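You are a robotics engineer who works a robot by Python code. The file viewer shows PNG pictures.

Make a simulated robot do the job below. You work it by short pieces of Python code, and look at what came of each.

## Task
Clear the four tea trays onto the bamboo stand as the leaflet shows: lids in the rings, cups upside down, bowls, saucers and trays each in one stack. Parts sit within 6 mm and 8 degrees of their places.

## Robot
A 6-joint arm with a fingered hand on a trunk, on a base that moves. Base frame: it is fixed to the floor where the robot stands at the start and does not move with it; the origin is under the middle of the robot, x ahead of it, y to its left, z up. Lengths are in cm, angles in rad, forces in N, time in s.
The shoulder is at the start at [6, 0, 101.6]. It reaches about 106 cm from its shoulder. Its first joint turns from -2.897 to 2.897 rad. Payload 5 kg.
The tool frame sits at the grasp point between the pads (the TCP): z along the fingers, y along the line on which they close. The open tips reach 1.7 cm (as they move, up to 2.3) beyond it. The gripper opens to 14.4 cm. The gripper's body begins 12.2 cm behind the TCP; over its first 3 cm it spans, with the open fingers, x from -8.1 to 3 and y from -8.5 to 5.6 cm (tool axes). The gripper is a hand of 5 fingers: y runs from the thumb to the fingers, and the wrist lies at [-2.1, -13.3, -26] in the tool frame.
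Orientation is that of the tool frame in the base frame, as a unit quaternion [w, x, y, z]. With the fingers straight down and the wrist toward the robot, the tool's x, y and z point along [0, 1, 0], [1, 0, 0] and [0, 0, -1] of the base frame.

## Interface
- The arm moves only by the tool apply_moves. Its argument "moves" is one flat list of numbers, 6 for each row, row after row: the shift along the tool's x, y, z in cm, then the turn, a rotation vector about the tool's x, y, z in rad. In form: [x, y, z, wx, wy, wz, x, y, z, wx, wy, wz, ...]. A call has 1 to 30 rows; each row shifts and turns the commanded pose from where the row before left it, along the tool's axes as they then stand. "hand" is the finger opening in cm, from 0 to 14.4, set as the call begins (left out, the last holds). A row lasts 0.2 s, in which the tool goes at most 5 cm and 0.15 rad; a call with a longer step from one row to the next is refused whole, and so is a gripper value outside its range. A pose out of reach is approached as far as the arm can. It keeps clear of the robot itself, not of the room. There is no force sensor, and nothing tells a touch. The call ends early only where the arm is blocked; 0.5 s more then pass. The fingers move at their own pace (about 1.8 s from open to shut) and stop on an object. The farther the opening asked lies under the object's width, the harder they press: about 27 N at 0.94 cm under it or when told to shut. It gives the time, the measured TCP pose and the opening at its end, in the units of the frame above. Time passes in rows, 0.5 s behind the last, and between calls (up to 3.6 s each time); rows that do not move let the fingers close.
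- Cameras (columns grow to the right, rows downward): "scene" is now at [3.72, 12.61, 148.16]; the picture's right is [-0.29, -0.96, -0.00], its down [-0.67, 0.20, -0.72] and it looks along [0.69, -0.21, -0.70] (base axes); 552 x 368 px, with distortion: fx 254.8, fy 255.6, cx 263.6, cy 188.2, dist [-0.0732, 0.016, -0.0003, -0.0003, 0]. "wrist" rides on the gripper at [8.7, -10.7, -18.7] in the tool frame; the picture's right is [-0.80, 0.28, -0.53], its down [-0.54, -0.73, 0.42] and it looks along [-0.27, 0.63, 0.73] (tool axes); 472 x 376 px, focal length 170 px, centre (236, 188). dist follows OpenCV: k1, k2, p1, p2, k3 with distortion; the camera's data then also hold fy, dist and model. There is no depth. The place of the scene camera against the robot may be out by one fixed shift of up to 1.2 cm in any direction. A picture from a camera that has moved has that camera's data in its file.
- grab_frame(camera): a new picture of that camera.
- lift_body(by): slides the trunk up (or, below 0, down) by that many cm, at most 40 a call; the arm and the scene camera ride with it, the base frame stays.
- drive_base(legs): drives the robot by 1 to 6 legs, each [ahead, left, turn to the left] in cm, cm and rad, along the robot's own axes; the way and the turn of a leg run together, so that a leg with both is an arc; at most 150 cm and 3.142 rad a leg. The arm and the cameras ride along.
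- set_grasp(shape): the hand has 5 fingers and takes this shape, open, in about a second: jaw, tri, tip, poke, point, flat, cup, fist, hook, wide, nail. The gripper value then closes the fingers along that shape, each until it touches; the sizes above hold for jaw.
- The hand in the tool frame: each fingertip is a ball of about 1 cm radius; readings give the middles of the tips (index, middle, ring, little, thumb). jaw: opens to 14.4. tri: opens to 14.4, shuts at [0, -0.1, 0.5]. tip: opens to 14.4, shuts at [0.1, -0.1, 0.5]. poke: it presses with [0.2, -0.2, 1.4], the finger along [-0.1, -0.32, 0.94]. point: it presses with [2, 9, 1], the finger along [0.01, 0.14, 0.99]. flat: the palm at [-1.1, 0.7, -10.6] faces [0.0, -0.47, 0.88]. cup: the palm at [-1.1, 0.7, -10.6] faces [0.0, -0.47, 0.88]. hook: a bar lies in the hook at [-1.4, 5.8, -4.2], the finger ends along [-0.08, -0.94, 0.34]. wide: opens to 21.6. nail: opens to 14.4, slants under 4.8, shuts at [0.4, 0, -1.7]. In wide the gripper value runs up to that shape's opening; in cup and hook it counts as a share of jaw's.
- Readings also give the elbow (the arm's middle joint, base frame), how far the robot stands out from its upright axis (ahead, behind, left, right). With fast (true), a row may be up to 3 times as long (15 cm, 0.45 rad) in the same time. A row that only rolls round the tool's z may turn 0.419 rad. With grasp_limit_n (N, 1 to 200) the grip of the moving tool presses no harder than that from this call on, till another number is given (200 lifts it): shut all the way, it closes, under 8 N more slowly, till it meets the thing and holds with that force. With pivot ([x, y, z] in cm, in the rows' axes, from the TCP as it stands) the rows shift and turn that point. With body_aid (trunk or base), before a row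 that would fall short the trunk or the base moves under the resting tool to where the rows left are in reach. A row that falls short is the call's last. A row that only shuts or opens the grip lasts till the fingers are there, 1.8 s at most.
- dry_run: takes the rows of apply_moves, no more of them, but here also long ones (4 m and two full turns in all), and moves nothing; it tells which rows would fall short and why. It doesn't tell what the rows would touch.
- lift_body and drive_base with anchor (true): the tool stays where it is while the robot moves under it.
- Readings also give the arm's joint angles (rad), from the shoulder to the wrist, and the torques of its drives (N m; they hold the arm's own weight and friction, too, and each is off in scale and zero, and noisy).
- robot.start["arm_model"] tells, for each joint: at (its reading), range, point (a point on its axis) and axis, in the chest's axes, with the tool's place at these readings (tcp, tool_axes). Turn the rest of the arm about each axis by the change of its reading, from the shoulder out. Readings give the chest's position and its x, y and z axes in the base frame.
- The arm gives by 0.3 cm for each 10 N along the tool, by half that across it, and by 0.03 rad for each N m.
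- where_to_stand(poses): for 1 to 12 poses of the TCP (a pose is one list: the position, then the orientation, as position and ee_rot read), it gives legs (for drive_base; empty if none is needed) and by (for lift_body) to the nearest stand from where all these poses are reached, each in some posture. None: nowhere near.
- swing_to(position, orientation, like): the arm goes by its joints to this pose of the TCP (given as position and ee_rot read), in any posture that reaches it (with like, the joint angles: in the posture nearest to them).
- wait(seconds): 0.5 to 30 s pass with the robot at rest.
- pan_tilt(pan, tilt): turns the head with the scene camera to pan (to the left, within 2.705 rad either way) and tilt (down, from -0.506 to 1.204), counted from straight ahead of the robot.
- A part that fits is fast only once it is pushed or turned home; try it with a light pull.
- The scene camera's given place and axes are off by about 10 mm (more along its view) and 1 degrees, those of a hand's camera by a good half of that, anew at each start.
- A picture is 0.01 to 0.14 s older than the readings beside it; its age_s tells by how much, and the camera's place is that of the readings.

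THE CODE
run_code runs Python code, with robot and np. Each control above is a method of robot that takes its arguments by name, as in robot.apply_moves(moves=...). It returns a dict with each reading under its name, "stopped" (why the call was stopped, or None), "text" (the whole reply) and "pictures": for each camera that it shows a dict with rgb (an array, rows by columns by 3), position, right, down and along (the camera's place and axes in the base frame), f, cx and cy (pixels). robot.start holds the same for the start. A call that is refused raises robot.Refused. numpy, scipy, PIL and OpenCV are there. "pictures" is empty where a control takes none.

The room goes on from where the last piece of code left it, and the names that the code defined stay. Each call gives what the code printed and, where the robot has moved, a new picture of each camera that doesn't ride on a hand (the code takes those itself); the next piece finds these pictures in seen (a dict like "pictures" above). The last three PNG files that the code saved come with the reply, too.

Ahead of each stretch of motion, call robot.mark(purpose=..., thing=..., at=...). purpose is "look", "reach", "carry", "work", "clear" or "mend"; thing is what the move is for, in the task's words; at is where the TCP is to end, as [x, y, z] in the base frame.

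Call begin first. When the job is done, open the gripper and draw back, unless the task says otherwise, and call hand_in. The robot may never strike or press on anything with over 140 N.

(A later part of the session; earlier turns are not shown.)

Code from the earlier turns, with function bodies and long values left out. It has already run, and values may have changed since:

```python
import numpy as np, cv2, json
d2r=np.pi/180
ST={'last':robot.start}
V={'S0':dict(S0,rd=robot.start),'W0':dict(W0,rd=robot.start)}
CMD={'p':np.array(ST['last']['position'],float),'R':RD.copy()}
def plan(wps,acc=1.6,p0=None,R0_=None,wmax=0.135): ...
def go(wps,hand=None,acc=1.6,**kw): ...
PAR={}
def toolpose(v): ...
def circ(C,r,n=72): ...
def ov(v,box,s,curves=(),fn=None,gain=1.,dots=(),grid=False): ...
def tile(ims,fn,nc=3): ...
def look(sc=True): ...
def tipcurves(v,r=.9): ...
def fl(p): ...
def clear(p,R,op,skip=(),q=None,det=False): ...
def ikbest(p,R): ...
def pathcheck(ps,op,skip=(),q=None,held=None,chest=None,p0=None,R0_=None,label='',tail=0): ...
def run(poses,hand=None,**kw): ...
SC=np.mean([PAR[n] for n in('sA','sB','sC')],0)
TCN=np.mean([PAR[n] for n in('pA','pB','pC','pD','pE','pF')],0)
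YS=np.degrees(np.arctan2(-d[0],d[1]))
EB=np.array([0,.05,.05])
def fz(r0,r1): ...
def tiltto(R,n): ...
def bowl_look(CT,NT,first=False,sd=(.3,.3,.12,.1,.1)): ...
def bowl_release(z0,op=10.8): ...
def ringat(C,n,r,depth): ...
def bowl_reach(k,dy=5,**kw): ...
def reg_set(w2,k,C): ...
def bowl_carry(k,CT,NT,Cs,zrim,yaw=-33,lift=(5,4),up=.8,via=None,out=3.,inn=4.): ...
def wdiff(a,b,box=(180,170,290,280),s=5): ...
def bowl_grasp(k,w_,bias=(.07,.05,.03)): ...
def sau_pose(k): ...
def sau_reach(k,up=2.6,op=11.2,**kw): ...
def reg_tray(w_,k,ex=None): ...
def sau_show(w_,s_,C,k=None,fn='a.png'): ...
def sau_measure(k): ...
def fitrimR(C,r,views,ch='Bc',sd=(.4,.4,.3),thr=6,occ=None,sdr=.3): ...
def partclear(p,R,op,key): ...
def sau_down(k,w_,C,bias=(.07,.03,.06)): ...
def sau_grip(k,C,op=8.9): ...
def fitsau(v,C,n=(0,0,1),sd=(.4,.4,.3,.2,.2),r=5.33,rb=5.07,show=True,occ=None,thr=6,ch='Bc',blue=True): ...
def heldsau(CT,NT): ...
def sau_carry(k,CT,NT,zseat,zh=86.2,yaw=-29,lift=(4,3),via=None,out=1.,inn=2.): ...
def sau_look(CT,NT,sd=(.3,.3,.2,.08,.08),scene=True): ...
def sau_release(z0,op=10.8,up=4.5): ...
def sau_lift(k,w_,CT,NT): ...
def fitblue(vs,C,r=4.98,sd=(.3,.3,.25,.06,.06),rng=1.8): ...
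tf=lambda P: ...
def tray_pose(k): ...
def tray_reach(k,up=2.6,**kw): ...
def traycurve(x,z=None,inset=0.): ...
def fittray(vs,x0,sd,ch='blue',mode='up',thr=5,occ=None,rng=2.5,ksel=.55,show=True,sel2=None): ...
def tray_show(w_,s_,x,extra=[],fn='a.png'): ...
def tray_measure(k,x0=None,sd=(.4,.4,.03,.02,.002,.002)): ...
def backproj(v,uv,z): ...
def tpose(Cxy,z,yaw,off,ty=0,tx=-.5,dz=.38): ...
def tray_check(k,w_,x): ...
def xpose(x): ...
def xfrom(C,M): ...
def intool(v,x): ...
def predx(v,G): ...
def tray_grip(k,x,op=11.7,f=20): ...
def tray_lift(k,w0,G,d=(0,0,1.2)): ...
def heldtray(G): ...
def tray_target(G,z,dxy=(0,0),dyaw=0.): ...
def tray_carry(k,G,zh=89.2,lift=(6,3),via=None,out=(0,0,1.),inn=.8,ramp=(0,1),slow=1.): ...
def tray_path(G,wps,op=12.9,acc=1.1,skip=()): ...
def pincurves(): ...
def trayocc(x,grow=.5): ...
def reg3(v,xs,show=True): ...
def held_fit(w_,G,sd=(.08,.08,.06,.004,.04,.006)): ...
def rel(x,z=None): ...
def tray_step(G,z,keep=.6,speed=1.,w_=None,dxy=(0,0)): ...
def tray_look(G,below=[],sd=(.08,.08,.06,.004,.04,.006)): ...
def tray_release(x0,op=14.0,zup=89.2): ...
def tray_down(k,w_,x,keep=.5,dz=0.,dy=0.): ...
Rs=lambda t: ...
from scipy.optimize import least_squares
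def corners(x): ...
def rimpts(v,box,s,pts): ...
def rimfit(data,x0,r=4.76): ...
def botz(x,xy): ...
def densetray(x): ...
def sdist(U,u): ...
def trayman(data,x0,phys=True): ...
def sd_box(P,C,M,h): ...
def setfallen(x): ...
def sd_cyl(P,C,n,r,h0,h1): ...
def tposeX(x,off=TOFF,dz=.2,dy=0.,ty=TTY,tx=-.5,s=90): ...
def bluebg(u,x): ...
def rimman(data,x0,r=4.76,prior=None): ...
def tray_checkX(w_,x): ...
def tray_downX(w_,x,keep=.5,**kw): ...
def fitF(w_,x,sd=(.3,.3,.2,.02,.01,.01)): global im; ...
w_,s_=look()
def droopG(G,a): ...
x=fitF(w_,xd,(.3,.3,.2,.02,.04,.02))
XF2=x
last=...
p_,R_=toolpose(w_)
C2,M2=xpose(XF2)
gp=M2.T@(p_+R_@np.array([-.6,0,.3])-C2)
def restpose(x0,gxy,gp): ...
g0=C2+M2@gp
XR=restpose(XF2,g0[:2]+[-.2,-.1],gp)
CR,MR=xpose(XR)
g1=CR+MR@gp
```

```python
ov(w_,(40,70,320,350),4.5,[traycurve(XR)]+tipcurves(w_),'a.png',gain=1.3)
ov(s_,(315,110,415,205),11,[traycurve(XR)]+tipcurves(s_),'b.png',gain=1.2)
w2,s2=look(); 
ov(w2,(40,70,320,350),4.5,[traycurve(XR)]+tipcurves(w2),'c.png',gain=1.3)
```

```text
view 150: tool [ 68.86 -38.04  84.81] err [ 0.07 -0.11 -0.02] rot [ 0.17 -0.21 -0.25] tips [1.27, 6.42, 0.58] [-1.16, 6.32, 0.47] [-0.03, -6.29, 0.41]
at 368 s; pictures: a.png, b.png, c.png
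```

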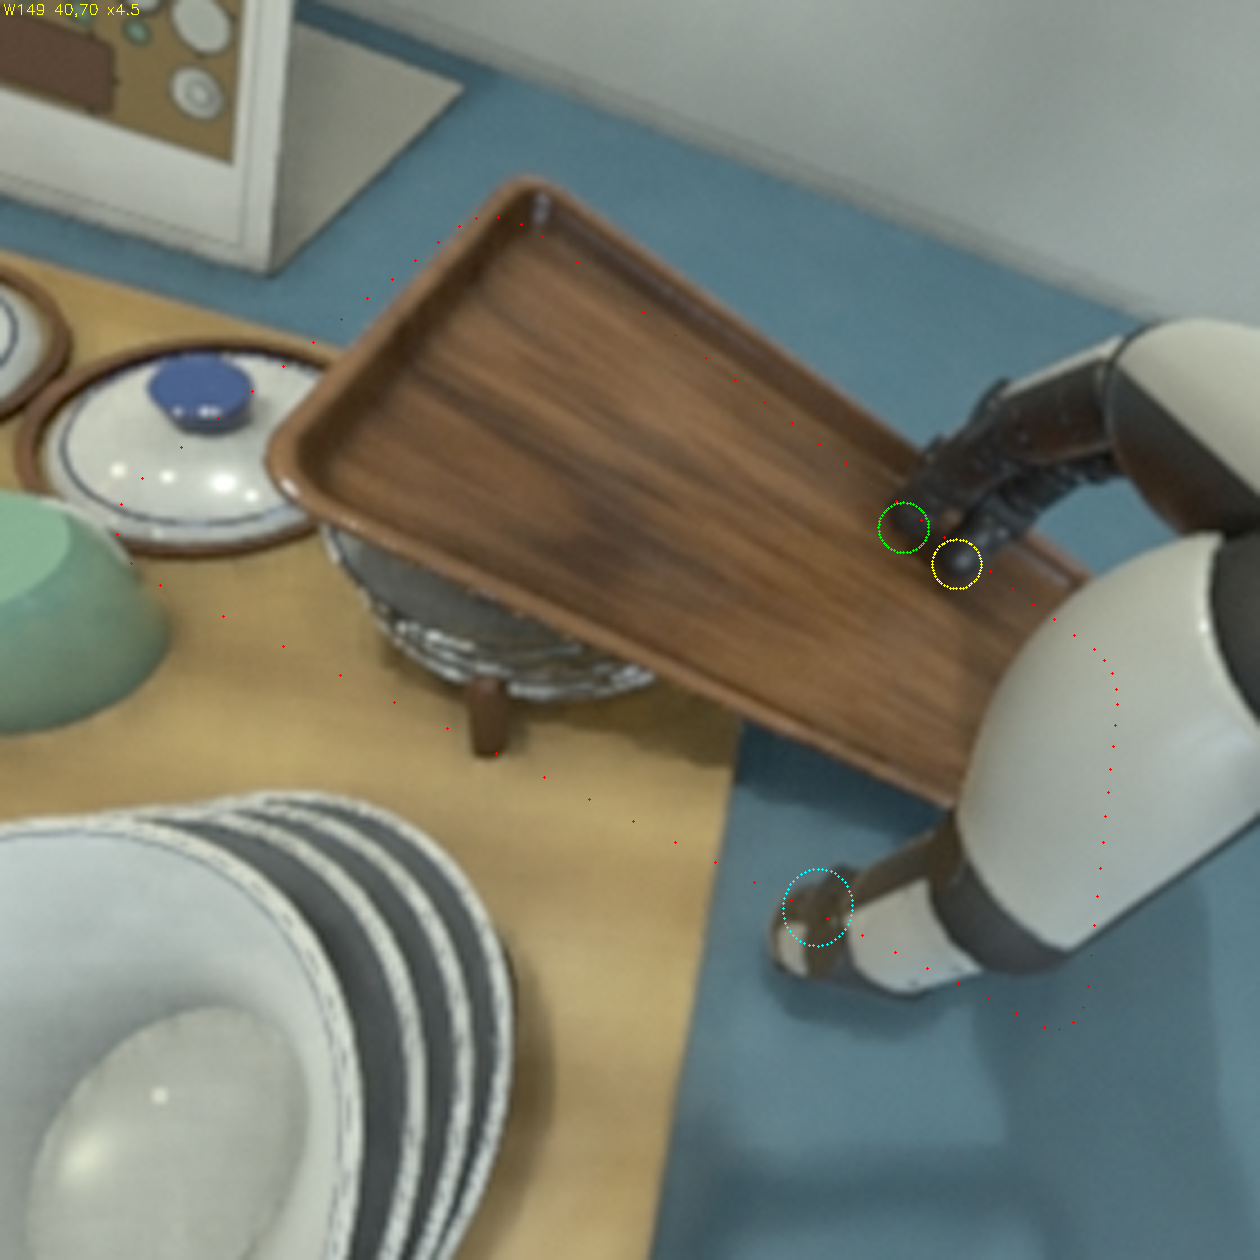

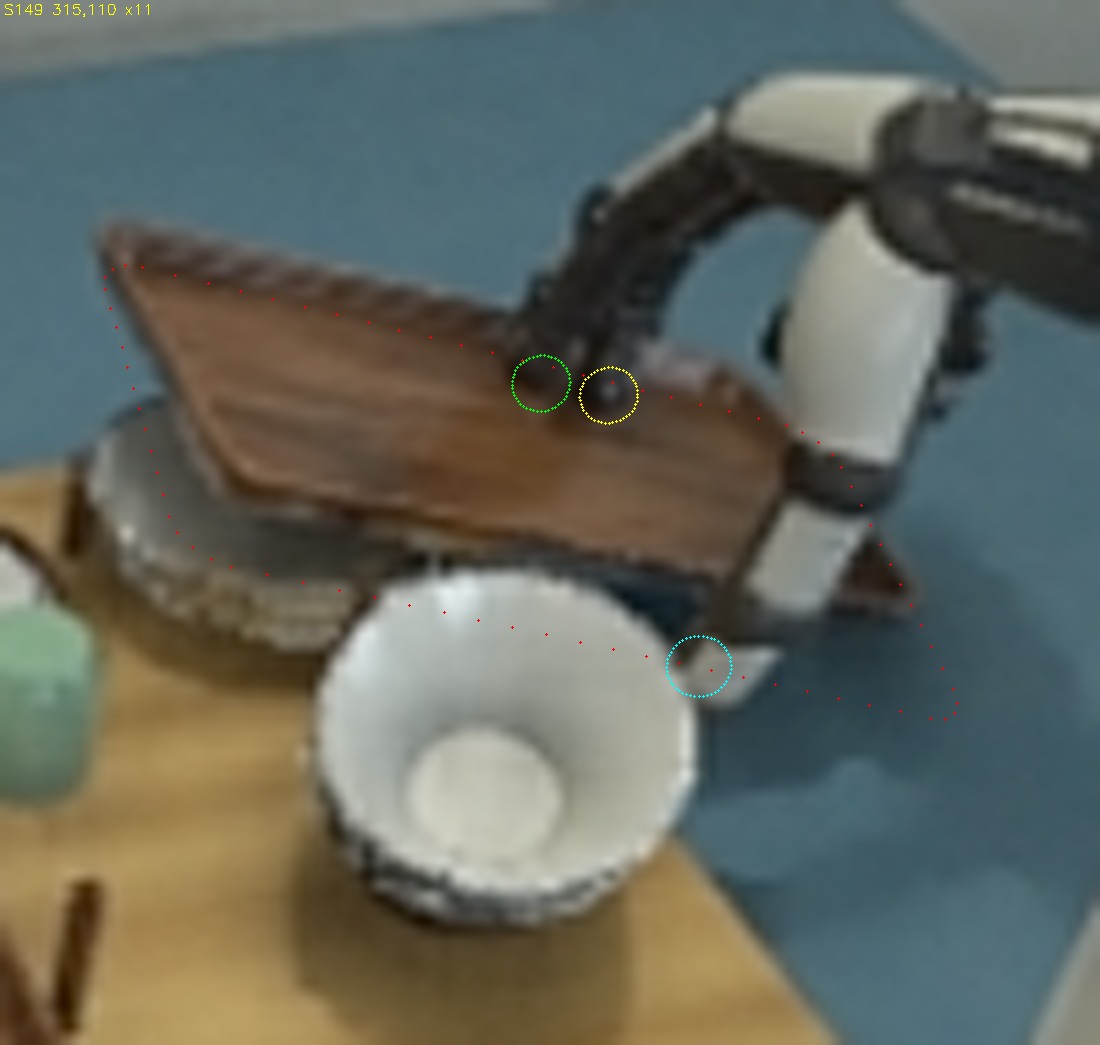

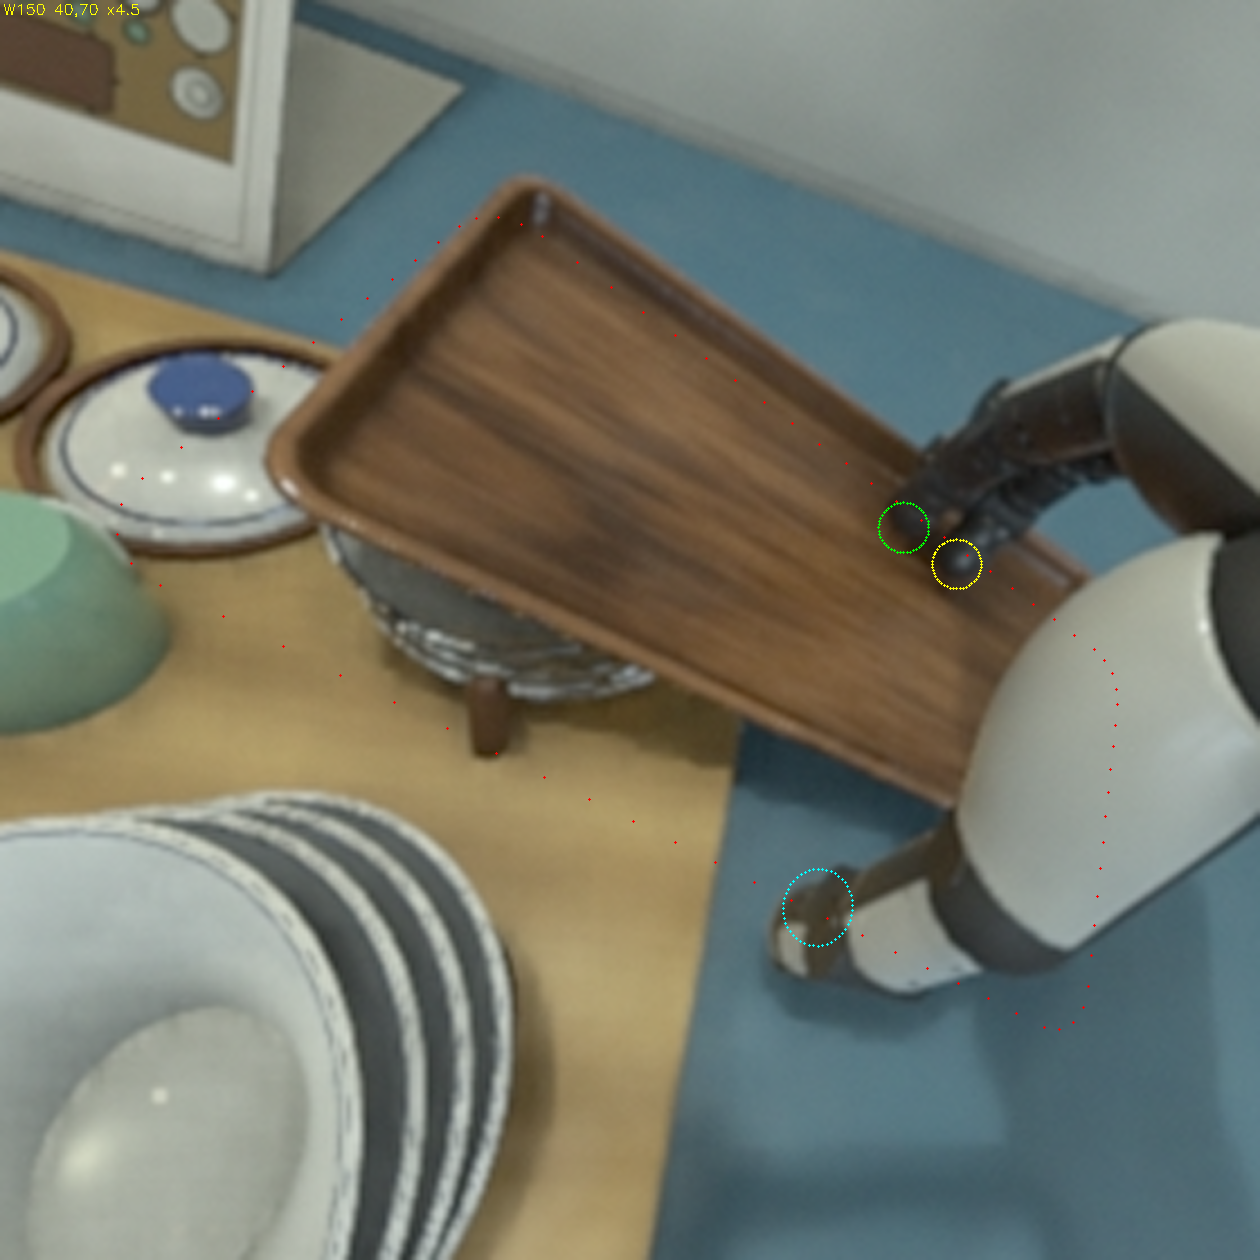

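```python
def toolgrid(v,x,ys,zs):
    p_,R_=toolpose(v); C=[]
    for y in ys: C.append(np.array([[x,y,z] for z in np.linspace(min(zs),max(zs),60)])@R_.T+p_)
    for z in zs: C.append(np.array([[x,y,z] for y in np.linspace(min(ys),max(ys),40)])@R_.T+p_)
    return C
a=ov('W145',(228,135,298,200),13,[],gain=1.9); b=ov('W145',(228,135,298,200),13,toolgrid('W145',1.3,[7,8,9],[.5,-2,-5])+tipcurves('W145'),gain=1.9)
c=ov('W148',(228,135,298,200),13,[],gain=1.9); d=ov('W148',(228,135,298,200),13,toolgrid('W148',1.3,[6.5,7.5,8.5],[.5,-2,-5])+tipcurves('W148'),gain=1.9)
tile([a,b,c,d],'a.png',2)
a=ov('W148',(200,225,290,305),10,[],gain=1.5); b=ov('W148',(200,225,290,305),10,toolgrid('W148',0,[-6.4,-7.4,-8.4],[.5,-2,-5])+tipcurves('W148'),gain=1.5)
tile([a,b],'b.png',2)
a=ov('S145',(358,105,412,150),16,[],gain=1.6); b=ov('S145',(358,105,412,150),16,toolgrid('W145',1.3,[7,8,9],[.5,-2,-5])+tipcurves('W145'),gain=1.6)
tile([a,b],'c.png',2)
```

```text
at 368 s; pictures: a.png, b.png, c.png
```

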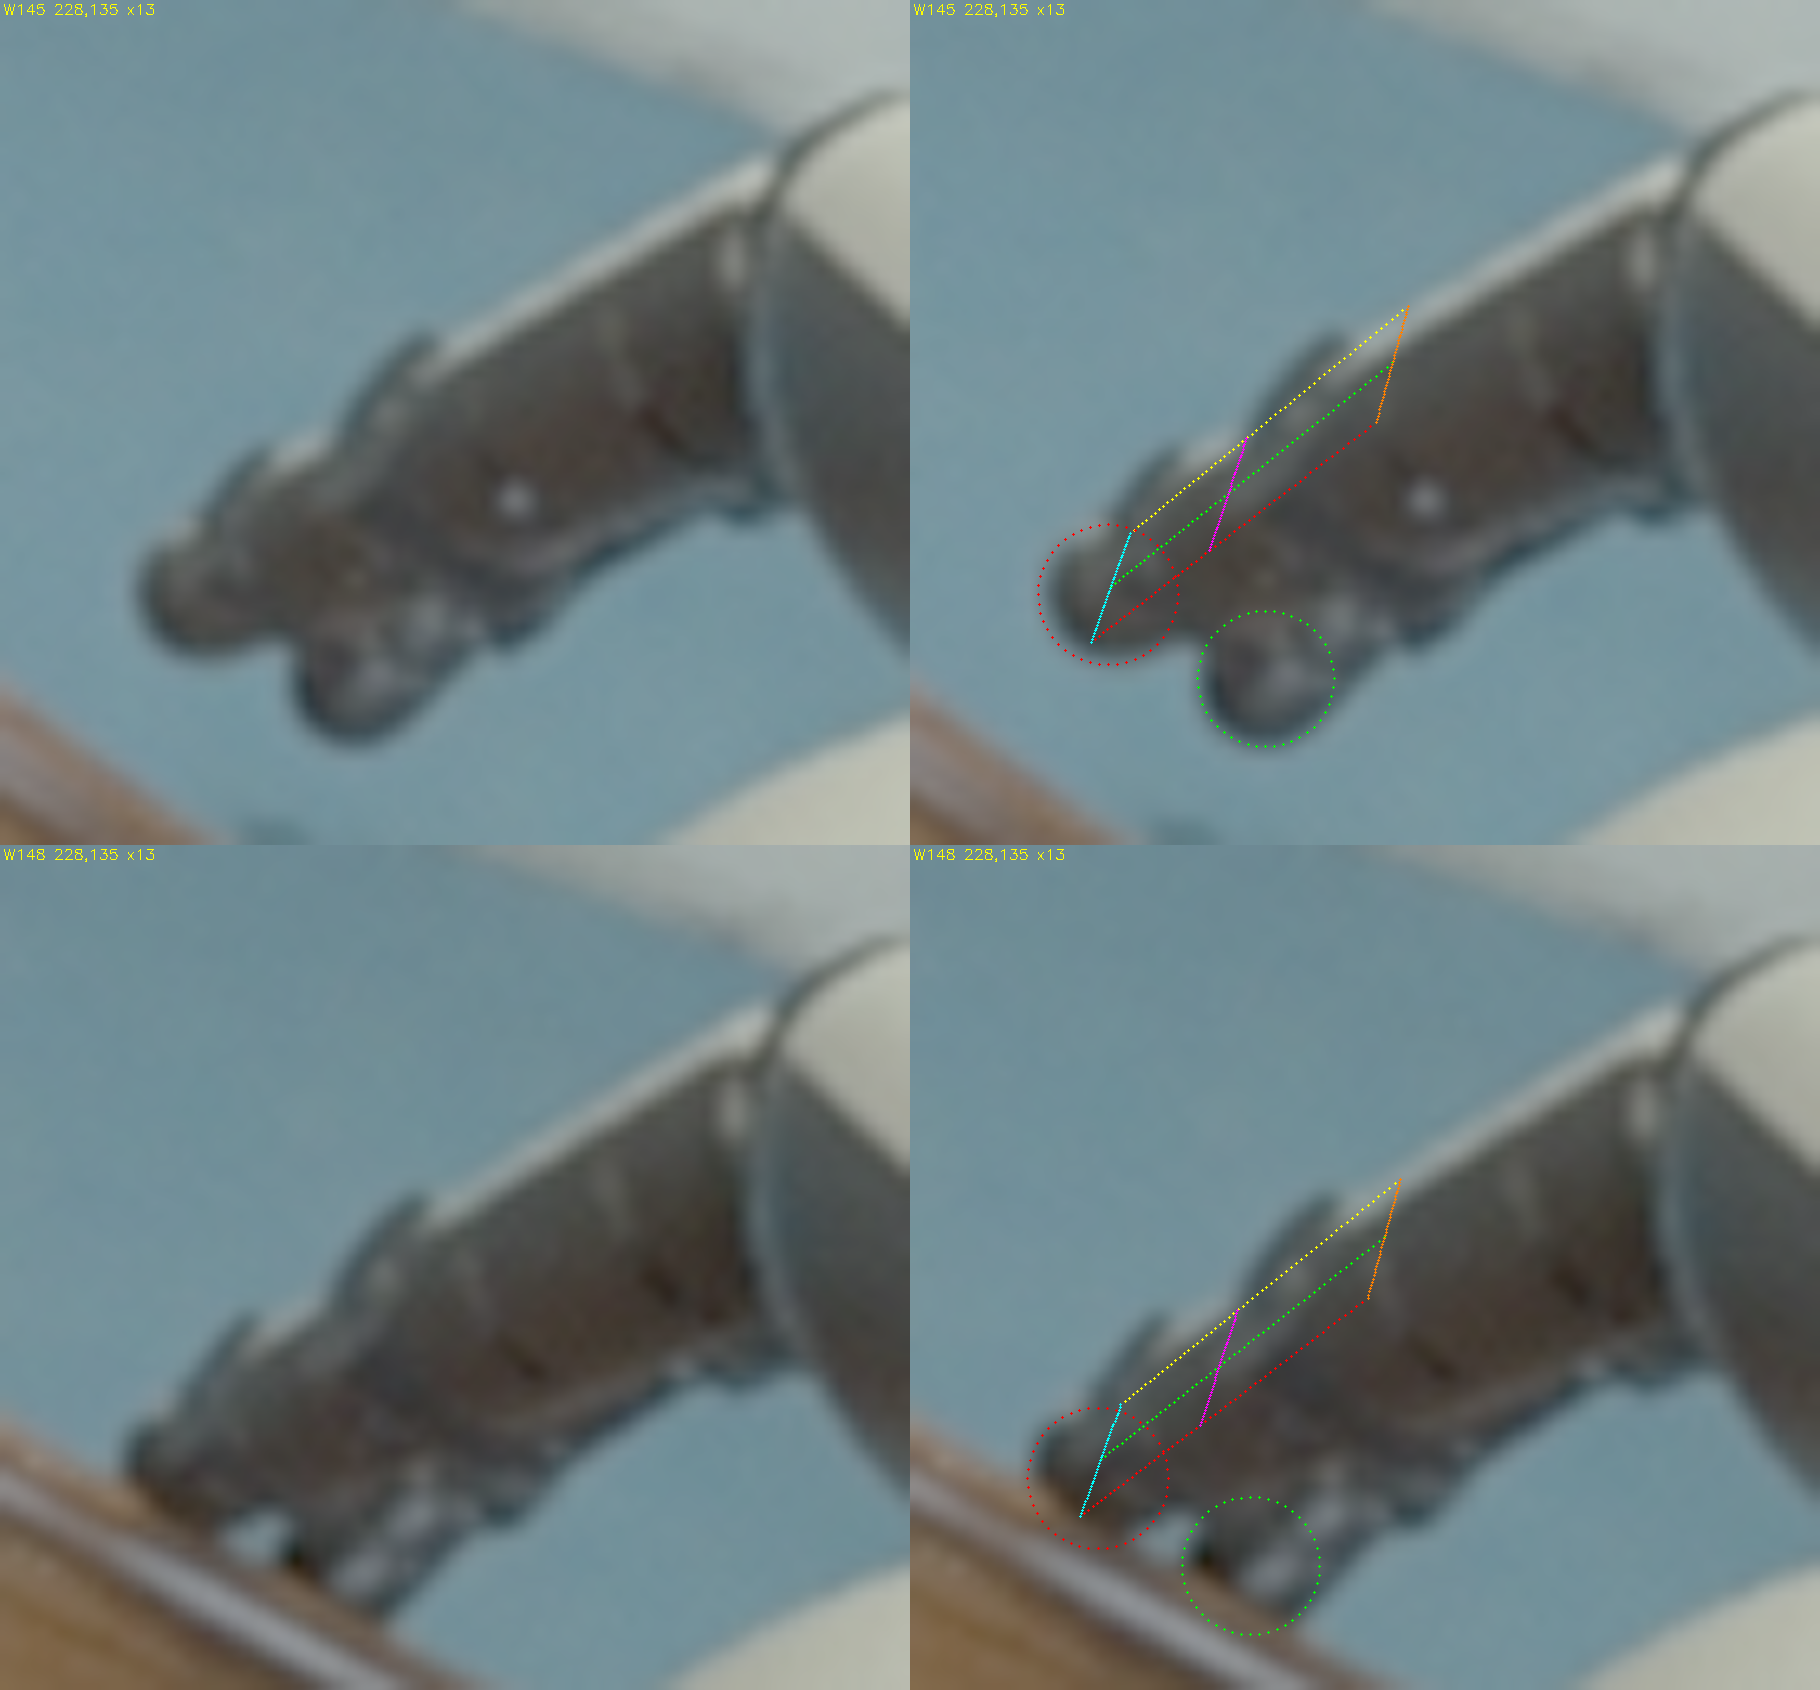

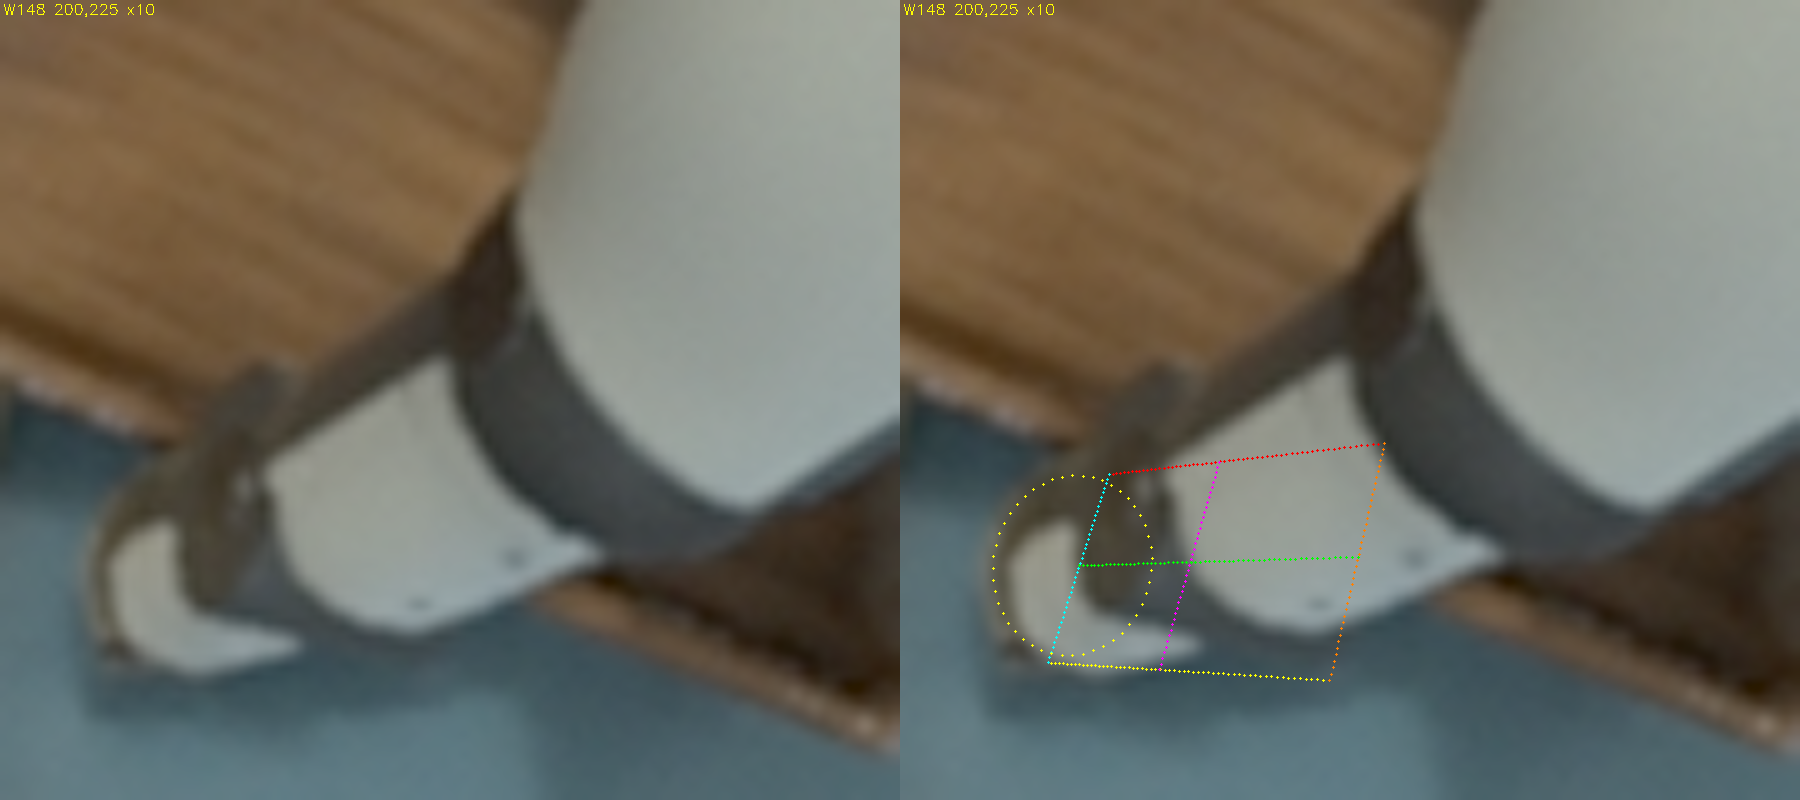

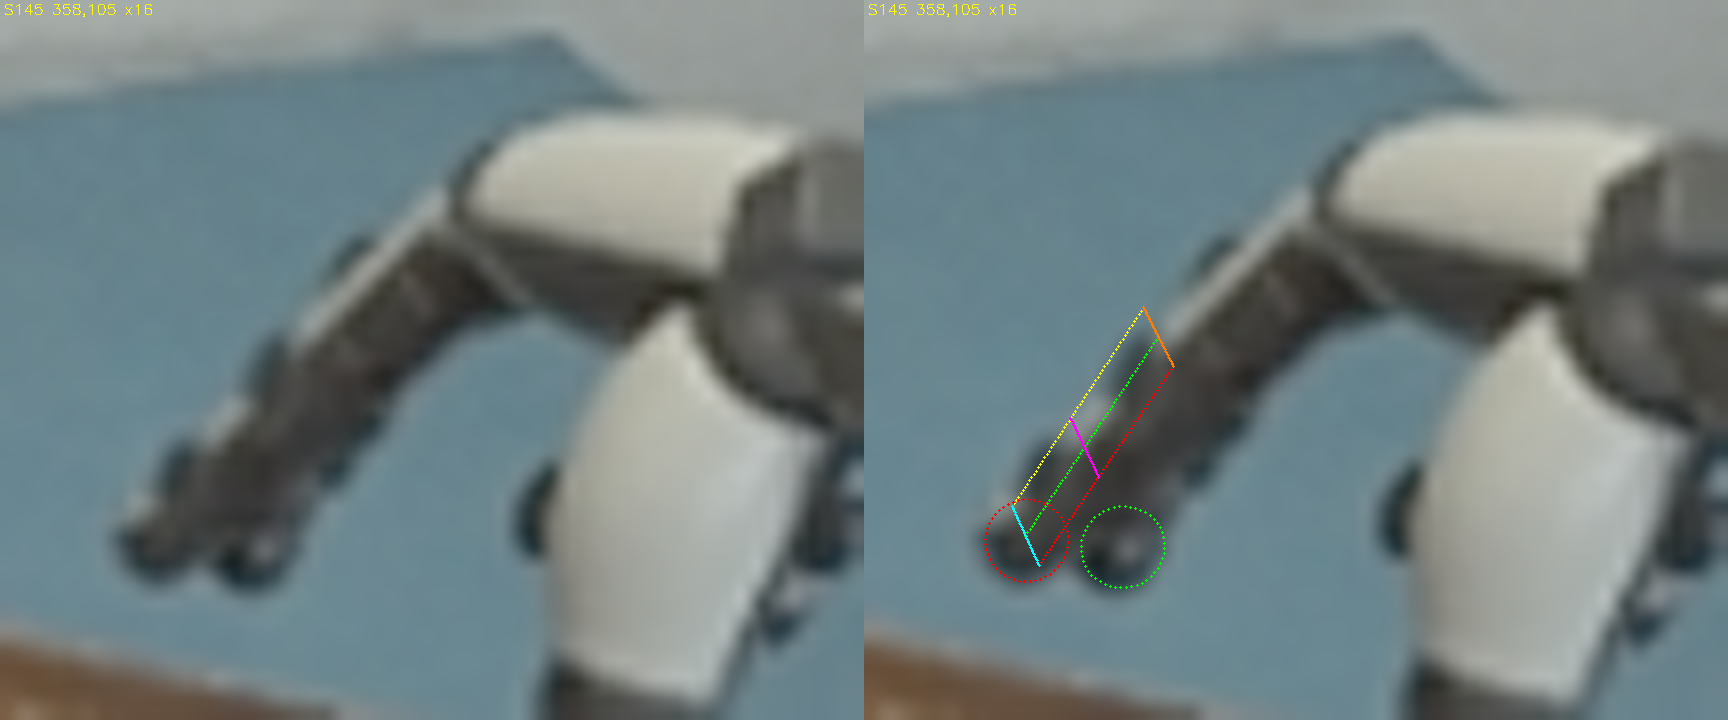

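```python
w_,s_='W150','S150'
pm=rimpts(w_,(40,70),4.5,[(265,462),(278,425),(340,358),(420,273),(490,197),(530,174),(565,187),(650,250),(760,331),(870,413),(1070,563),(300,506),(400,553),(520,610),(650,670),(750,717),(850,762),(940,805)])
psn=rimpts(s_,(315,110),11,[(95,232),(115,214),(250,247),(400,283),(700,355),(735,368),(910,585),(912,612),(850,607),(700,580),(560,550),(400,517),(260,487),(225,465),(170,375),(120,285)])
r=trayman([(w_,pm,1),(s_,psn,.7)],XR+[4,-2,0,0,0,0],True); XF=r.x; print(XF[:3],XF[3:]/d2r,r.fun.round(1))
x=fitF(w_,XF,(.2,.2,.15,.02,.01,.01))
print([round(botz(XF,PAR[m]),2) for m in('sA','sB','sC')], traycurve(XF,-1.5,1.1)[:,2].min(), min(botz(XF,q[:2]) for q in circ([*SC,0],5.3,60))); print(corners(XF))
setfallen(XF); tray_checkX(w_,XF)
ov(w_,(40,70,320,350),4.5,[traycurve(XF),traycurve(x),circ([*SC,85.],5.33,60)]+tipcurves(w_),'a.png',gain=1.3)
ov(s_,(315,110,415,205),11,[traycurve(XF),traycurve(x),circ([*SC,85.],5.33,60)]+tipcurves(s_),'b.png',gain=1.2)
for off in(0,-2,-3,-4,-4.7,-5.2):
    p,R=tposeX(XF,off=off,dz=0.15,ty=0); print(off,p,clear(p,R,14.4,skip=('trayF',),det=True))
for z in(83.9,84.8,85.7):
    for off in(-3.5,-4,-4.5,-5,-5.5):
        p,R=tpose(TCN,z,YS,off,0,dz=.15); print(z,off,[clear(p,R,op,skip=('stackT',),det=True)[:2] for op in(13.0,13.8)])
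```

```text
[ 73.24 -35.92  85.79] [-97.4   18.94  -5.4 ] [-1.   0.2  0.5  0.5  0.3 -0.5 -0.4 -0.   0.   0.2  0.8 -0.4  0.3  0.1  0.2  0.1  0.5  0.2 -0.1 -0.3 -0.1 -0.1 -0.1 -0.1 -0.2  0.1 -0.1 -0.3 -0.2 -0.1 -0.1
 -0.1 -0.1 -0.2 -0.6]
tray [ 73.21 -35.95  85.82] yaw,tilt [-97.23  18.77  -5.52] sd [0.09 0.05 0.09] [0.32 0.33 0.4 ] [('W150', 32, -0.0, 0.4)]
[np.float64(89.13), np.float64(85.55), np.float64(86.63)] 79.8967200941115 85.20610549829004
[[ 81.12 -24.14  90.62]
 [ 78.07 -49.47  81.6 ]
 [ 65.35 -47.7   80.96]
 [ 68.41 -22.37  89.98]]
tips across [  2.46   2.05 -10.29] along [2.38 4.75 2.14] over rim [-0.01  0.35 -0.74] hand y in tray [0.12 0.99 0.08]
0 [ 73.17 -35.96  85.93] [(2.65, 'stand', 'thumbtip'), (3.89, 'table', 'thumbtip'), (4.22, 'stackS', 'thumbtip')]
-2 [ 73.4  -34.09  86.59] [(2.97, 'stackS', 'thumbtip'), (3.26, 'stand', 'thumbtip'), (3.97, 'stackL', 'thumbtip')]
-3 [ 73.51 -33.15  86.93] [(2.48, 'stackS', 'thumbtip'), (3.34, 'stackL', 'thumbtip'), (3.59, 'stand', 'thumbtip')]
-4 [ 73.63 -32.22  87.26] [(2.13, 'stackS', 'thumbtip'), (2.76, 'stackL', 'thumbtip'), (2.85, 'sC', 'thumbtip')]
-4.7 [ 73.71 -31.56  87.49] [(1.97, 'stackS', 'thumbtip'), (2.35, 'sC', 'thumbtip'), (2.41, 'stackL', 'thumbtip')]
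-5.2 [ 73.76 -31.09  87.66] [(1.91, 'stackS', 'thumbtip'), (2.03, 'sC', 'thumbtip'), (2.19, 'stackL', 'thumbtip')]
83.9 -3.5 [[(-0.59, 'pcup2', 'middletip'), (1.11, 'stand', 'thumbtip')], [(-0.89, 'pcup2', 'middletip'), (1.11, 'stand', 'thumbtip')]]
83.9 -4 [[(-0.34, 'pcup2', 'middletip'), (1.11, 'stand', 'thumbtip')], [(-0.59, 'pcup2', 'middletip'), (1.11, 'stand', 'thumbtip')]]
83.9 -4.5 [[(-0.03, 'pcup2', 'middletip'), (1.11, 'stand', 'thumbtip')], [(-0.24, 'pcup2', 'middletip'), (1.11, 'stand', 'thumbtip')]]
83.9 -5 [[(0.32, 'pcup2', 'middletip'), (1.11, 'stand', 'thumbtip')], [(0.14, 'pcup2', 'middletip'), (1.11, 'stand', 'thumbtip')]]
83.9 -5.5 [[(0.71, 'pcup2', 'middletip'), (1.05, 'pcup1', 'indextip')], [(0.54, 'pcup2', 'middletip'), (0.86, 'pcup1', 'indextip')]]
84.8 -3.5 [[(-0.35, 'pcup2', 'middletip'), (2.01, 'stand', 'thumbtip')], [(-0.67, 'pcup2', 'middletip'), (2.01, 'stand', 'thumbtip')]]
84.8 -4 [[(-0.11, 'pcup2', 'middletip'), (2.01, 'stand', 'thumbtip')], [(-0.4, 'pcup2', 'middletip'), (2.01, 'stand', 'thumbtip')]]
84.8 -4.5 [[(0.2, 'pcup2', 'middletip'), (2.01, 'stand', 'thumbtip')], [(-0.07, 'pcup2', 'middletip'), (1.89, 'pcup1', 'indextip')]]
84.8 -5 [[(0.55, 'pcup2', 'middletip'), (1.67, 'pcup1', 'indextip')], [(0.31, 'pcup2', 'middletip'), (1.49, 'pcup1', 'indextip')]]
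84.8 -5.5 [[(0.93, 'pcup2', 'middletip'), (1.3, 'pcup1', 'indextip')], [(0.72, 'pcup2', 'middletip'), (1.1, 'pcup1', 'indextip')]]
85.7 -3.5 [[(-0.06, 'pcup2', 'middletip'), (2.91, 'stand', 'thumbtip')], [(-0.38, 'pcup2', 'middletip'), (2.91, 'stand', 'thumbtip')]]
85.7 -4 [[(0.16, 'pcup2', 'middletip'), (2.71, 'pcup1', 'indextip')], [(-0.14, 'pcup2', 'middletip'), (2.53, 'pcup1', 'indextip')]]
85.7 -4.5 [[(0.44, 'pcup2', 'middletip'), (2.31, 'pcup1', 'indextip')], [(0.16, 'pcup2', 'middletip'), (2.1, 'pcup1', 'indextip')]]
85.7 -5 [[(0.76, 'pcup2', 'middletip'), (1.92, 'pcup1', 'indextip')], [(0.51, 'pcup2', 'middletip'), (1.69, 'pcup1', 'indextip')]]
85.7 -5.5 [[(1.12, 'pcup2', 'middletip'), (1.55, 'pcup1', 'indextip')], [(0.89, 'pcup2', 'middletip'), (1.3, 'pcup1', 'indextip')]]
at 368 s; pictures: a.png, b.png
```

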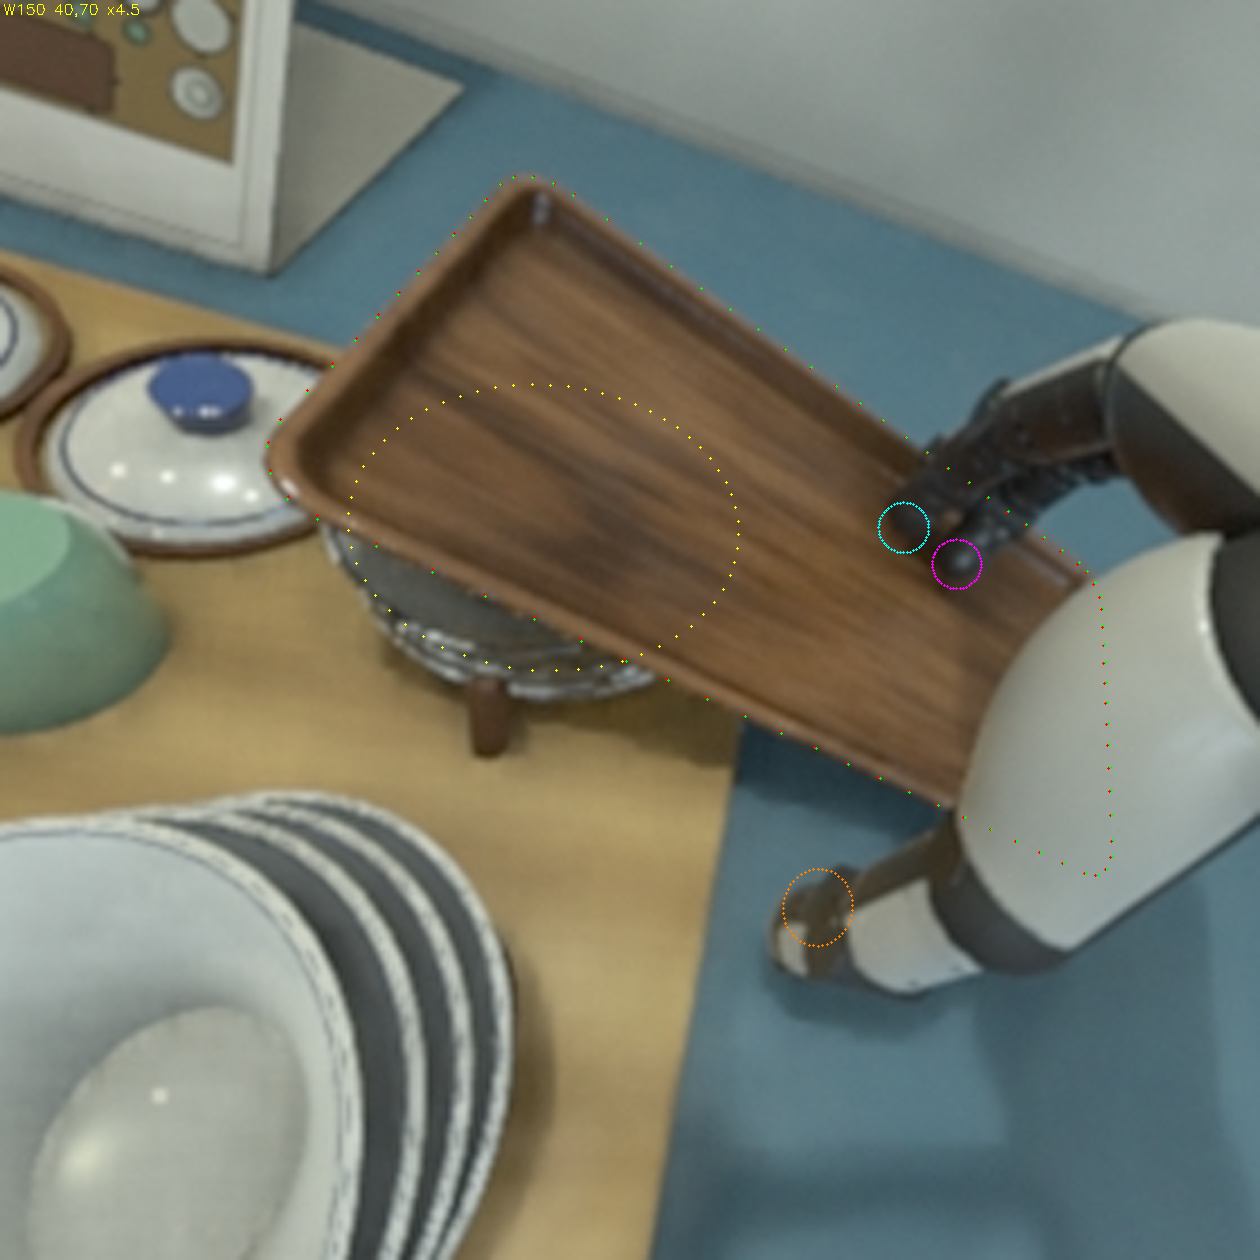

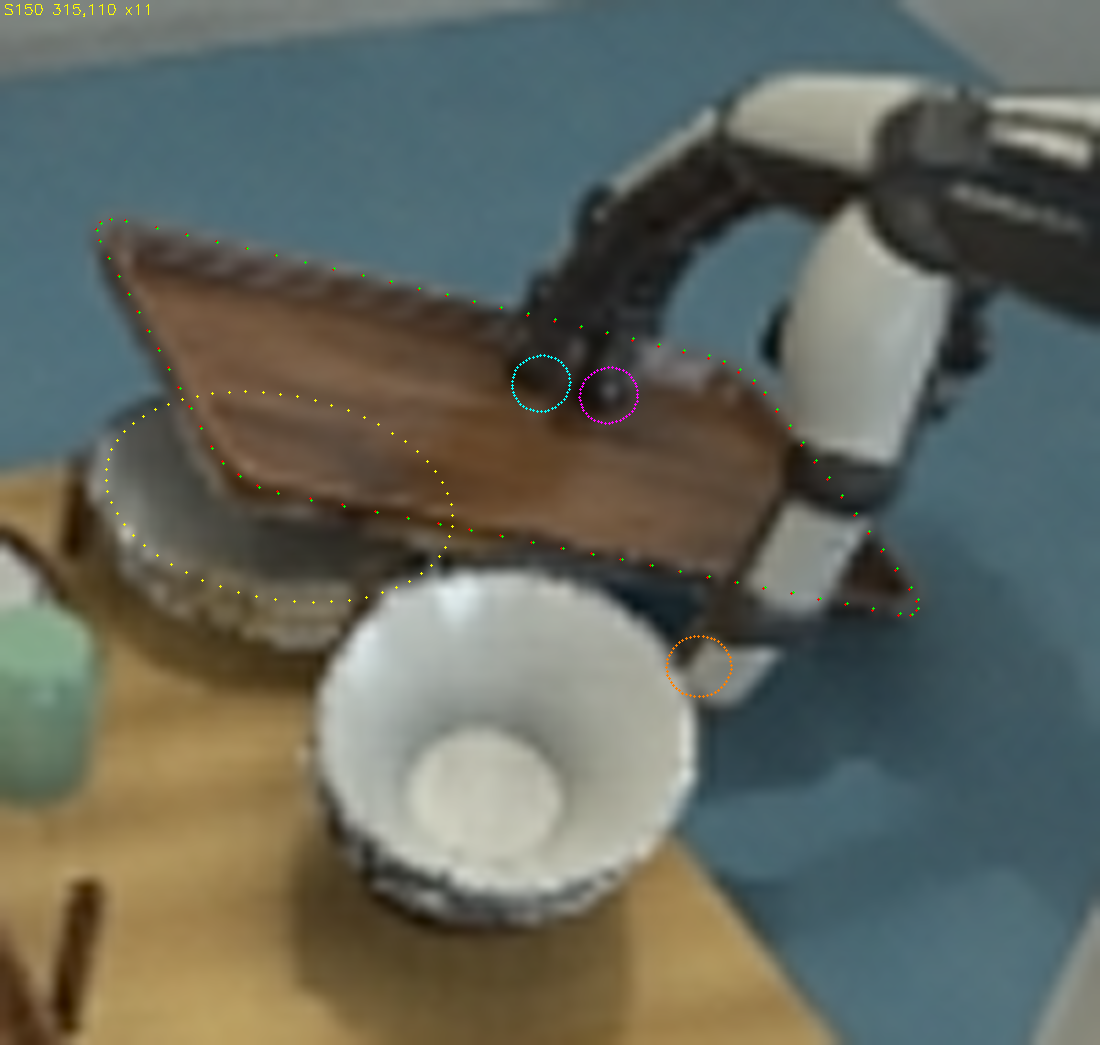

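```python
TOFF=-5.2; TTY=4
XF=(XF+x)/2; setfallen(XF); nF=xpose(XF)[1][:,2]
p,R=tposeX(XF,off=TOFF,dz=.2,ty=TTY,tx=0); print(p,ikbest(p,R))
ps=plan([(CMD['p']+nF*3.0,None,1.5,1.6),(p+nF*3.3-[1,1.5,0],R,1.5,2.5),(p+nF*2.3-EB,None,0,1.5)])
C,M=xpose(XF); print([ ((np.array([[1.25,8.1,.5],[-1.2,8.2,.5],[0,-8.25,.3]])@RR.T+pp-C)@M)[:,2].round(1).tolist() for pp,RR in ps])
pathcheck(ps,14.4,skip=('trayF',))
robot.mark(purpose='mend',thing='fallen tray: grip it again, up-slope of its middle',at=fl(p))
run(ps,hand=14.4)
w_,s_=look(); 
ov(w_,(40,70,340,370),4.2,[traycurve(XF),circ([*SC,85.],5.33,60)]+tipcurves(w_),'a.png',gain=1.3)
ov(s_,(315,105,415,205),11,[traycurve(XF),circ([*SC,85.],5.33,60)]+tipcurves(s_),'b.png',gain=1.2)
```

```text
[ 73.73 -31.13  87.71] [ 0.84  0.55  0.    1.39  0.54  1.21 -1.31]
[[1.1, 1.4, 0.2], [2.6, 2.9, 1.7], [3.2, 3.4, 2.5], [3.4, 3.4, 3.0], [3.5, 3.5, 3.5], [3.4, 3.2, 3.5], [2.7, 2.5, 2.8], [2.1, 1.9, 2.2]]
 rows 8 ik 0.0 dq [0.02 0.03 0.06 0.03 0.1  0.02] J4max 1.56 J6 0.93 1.31 J7 -1.34 -1.29 
    clear [(2.38, 'stand', 'thumbtip', 0), (2.92, 'stackL', 'thumbtip', 7)] held 
t 369.9 p [73.56, -31.99, 89.99] err [ 0.04 -0.07  0.16] rot [-0.13  0.15 -0.22] open 13.9 J [0.846, 0.541, 0.0, 1.34, 0.496, 1.253, -1.279] tau [0.59, -30.85, 0.06, -17.22, 2.61, 0.68, -0.22]
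view 151: tool [ 73.6  -31.99  89.88] err [ 0.08 -0.06  0.06] rot [-0.18  0.05 -0.22] tips [1.18, 8.33, 0.5] [-1.16, 8.16, 0.63] [0.13, -8.24, 0.31]
at 370 s; pictures: scene, a.png, b.png
```

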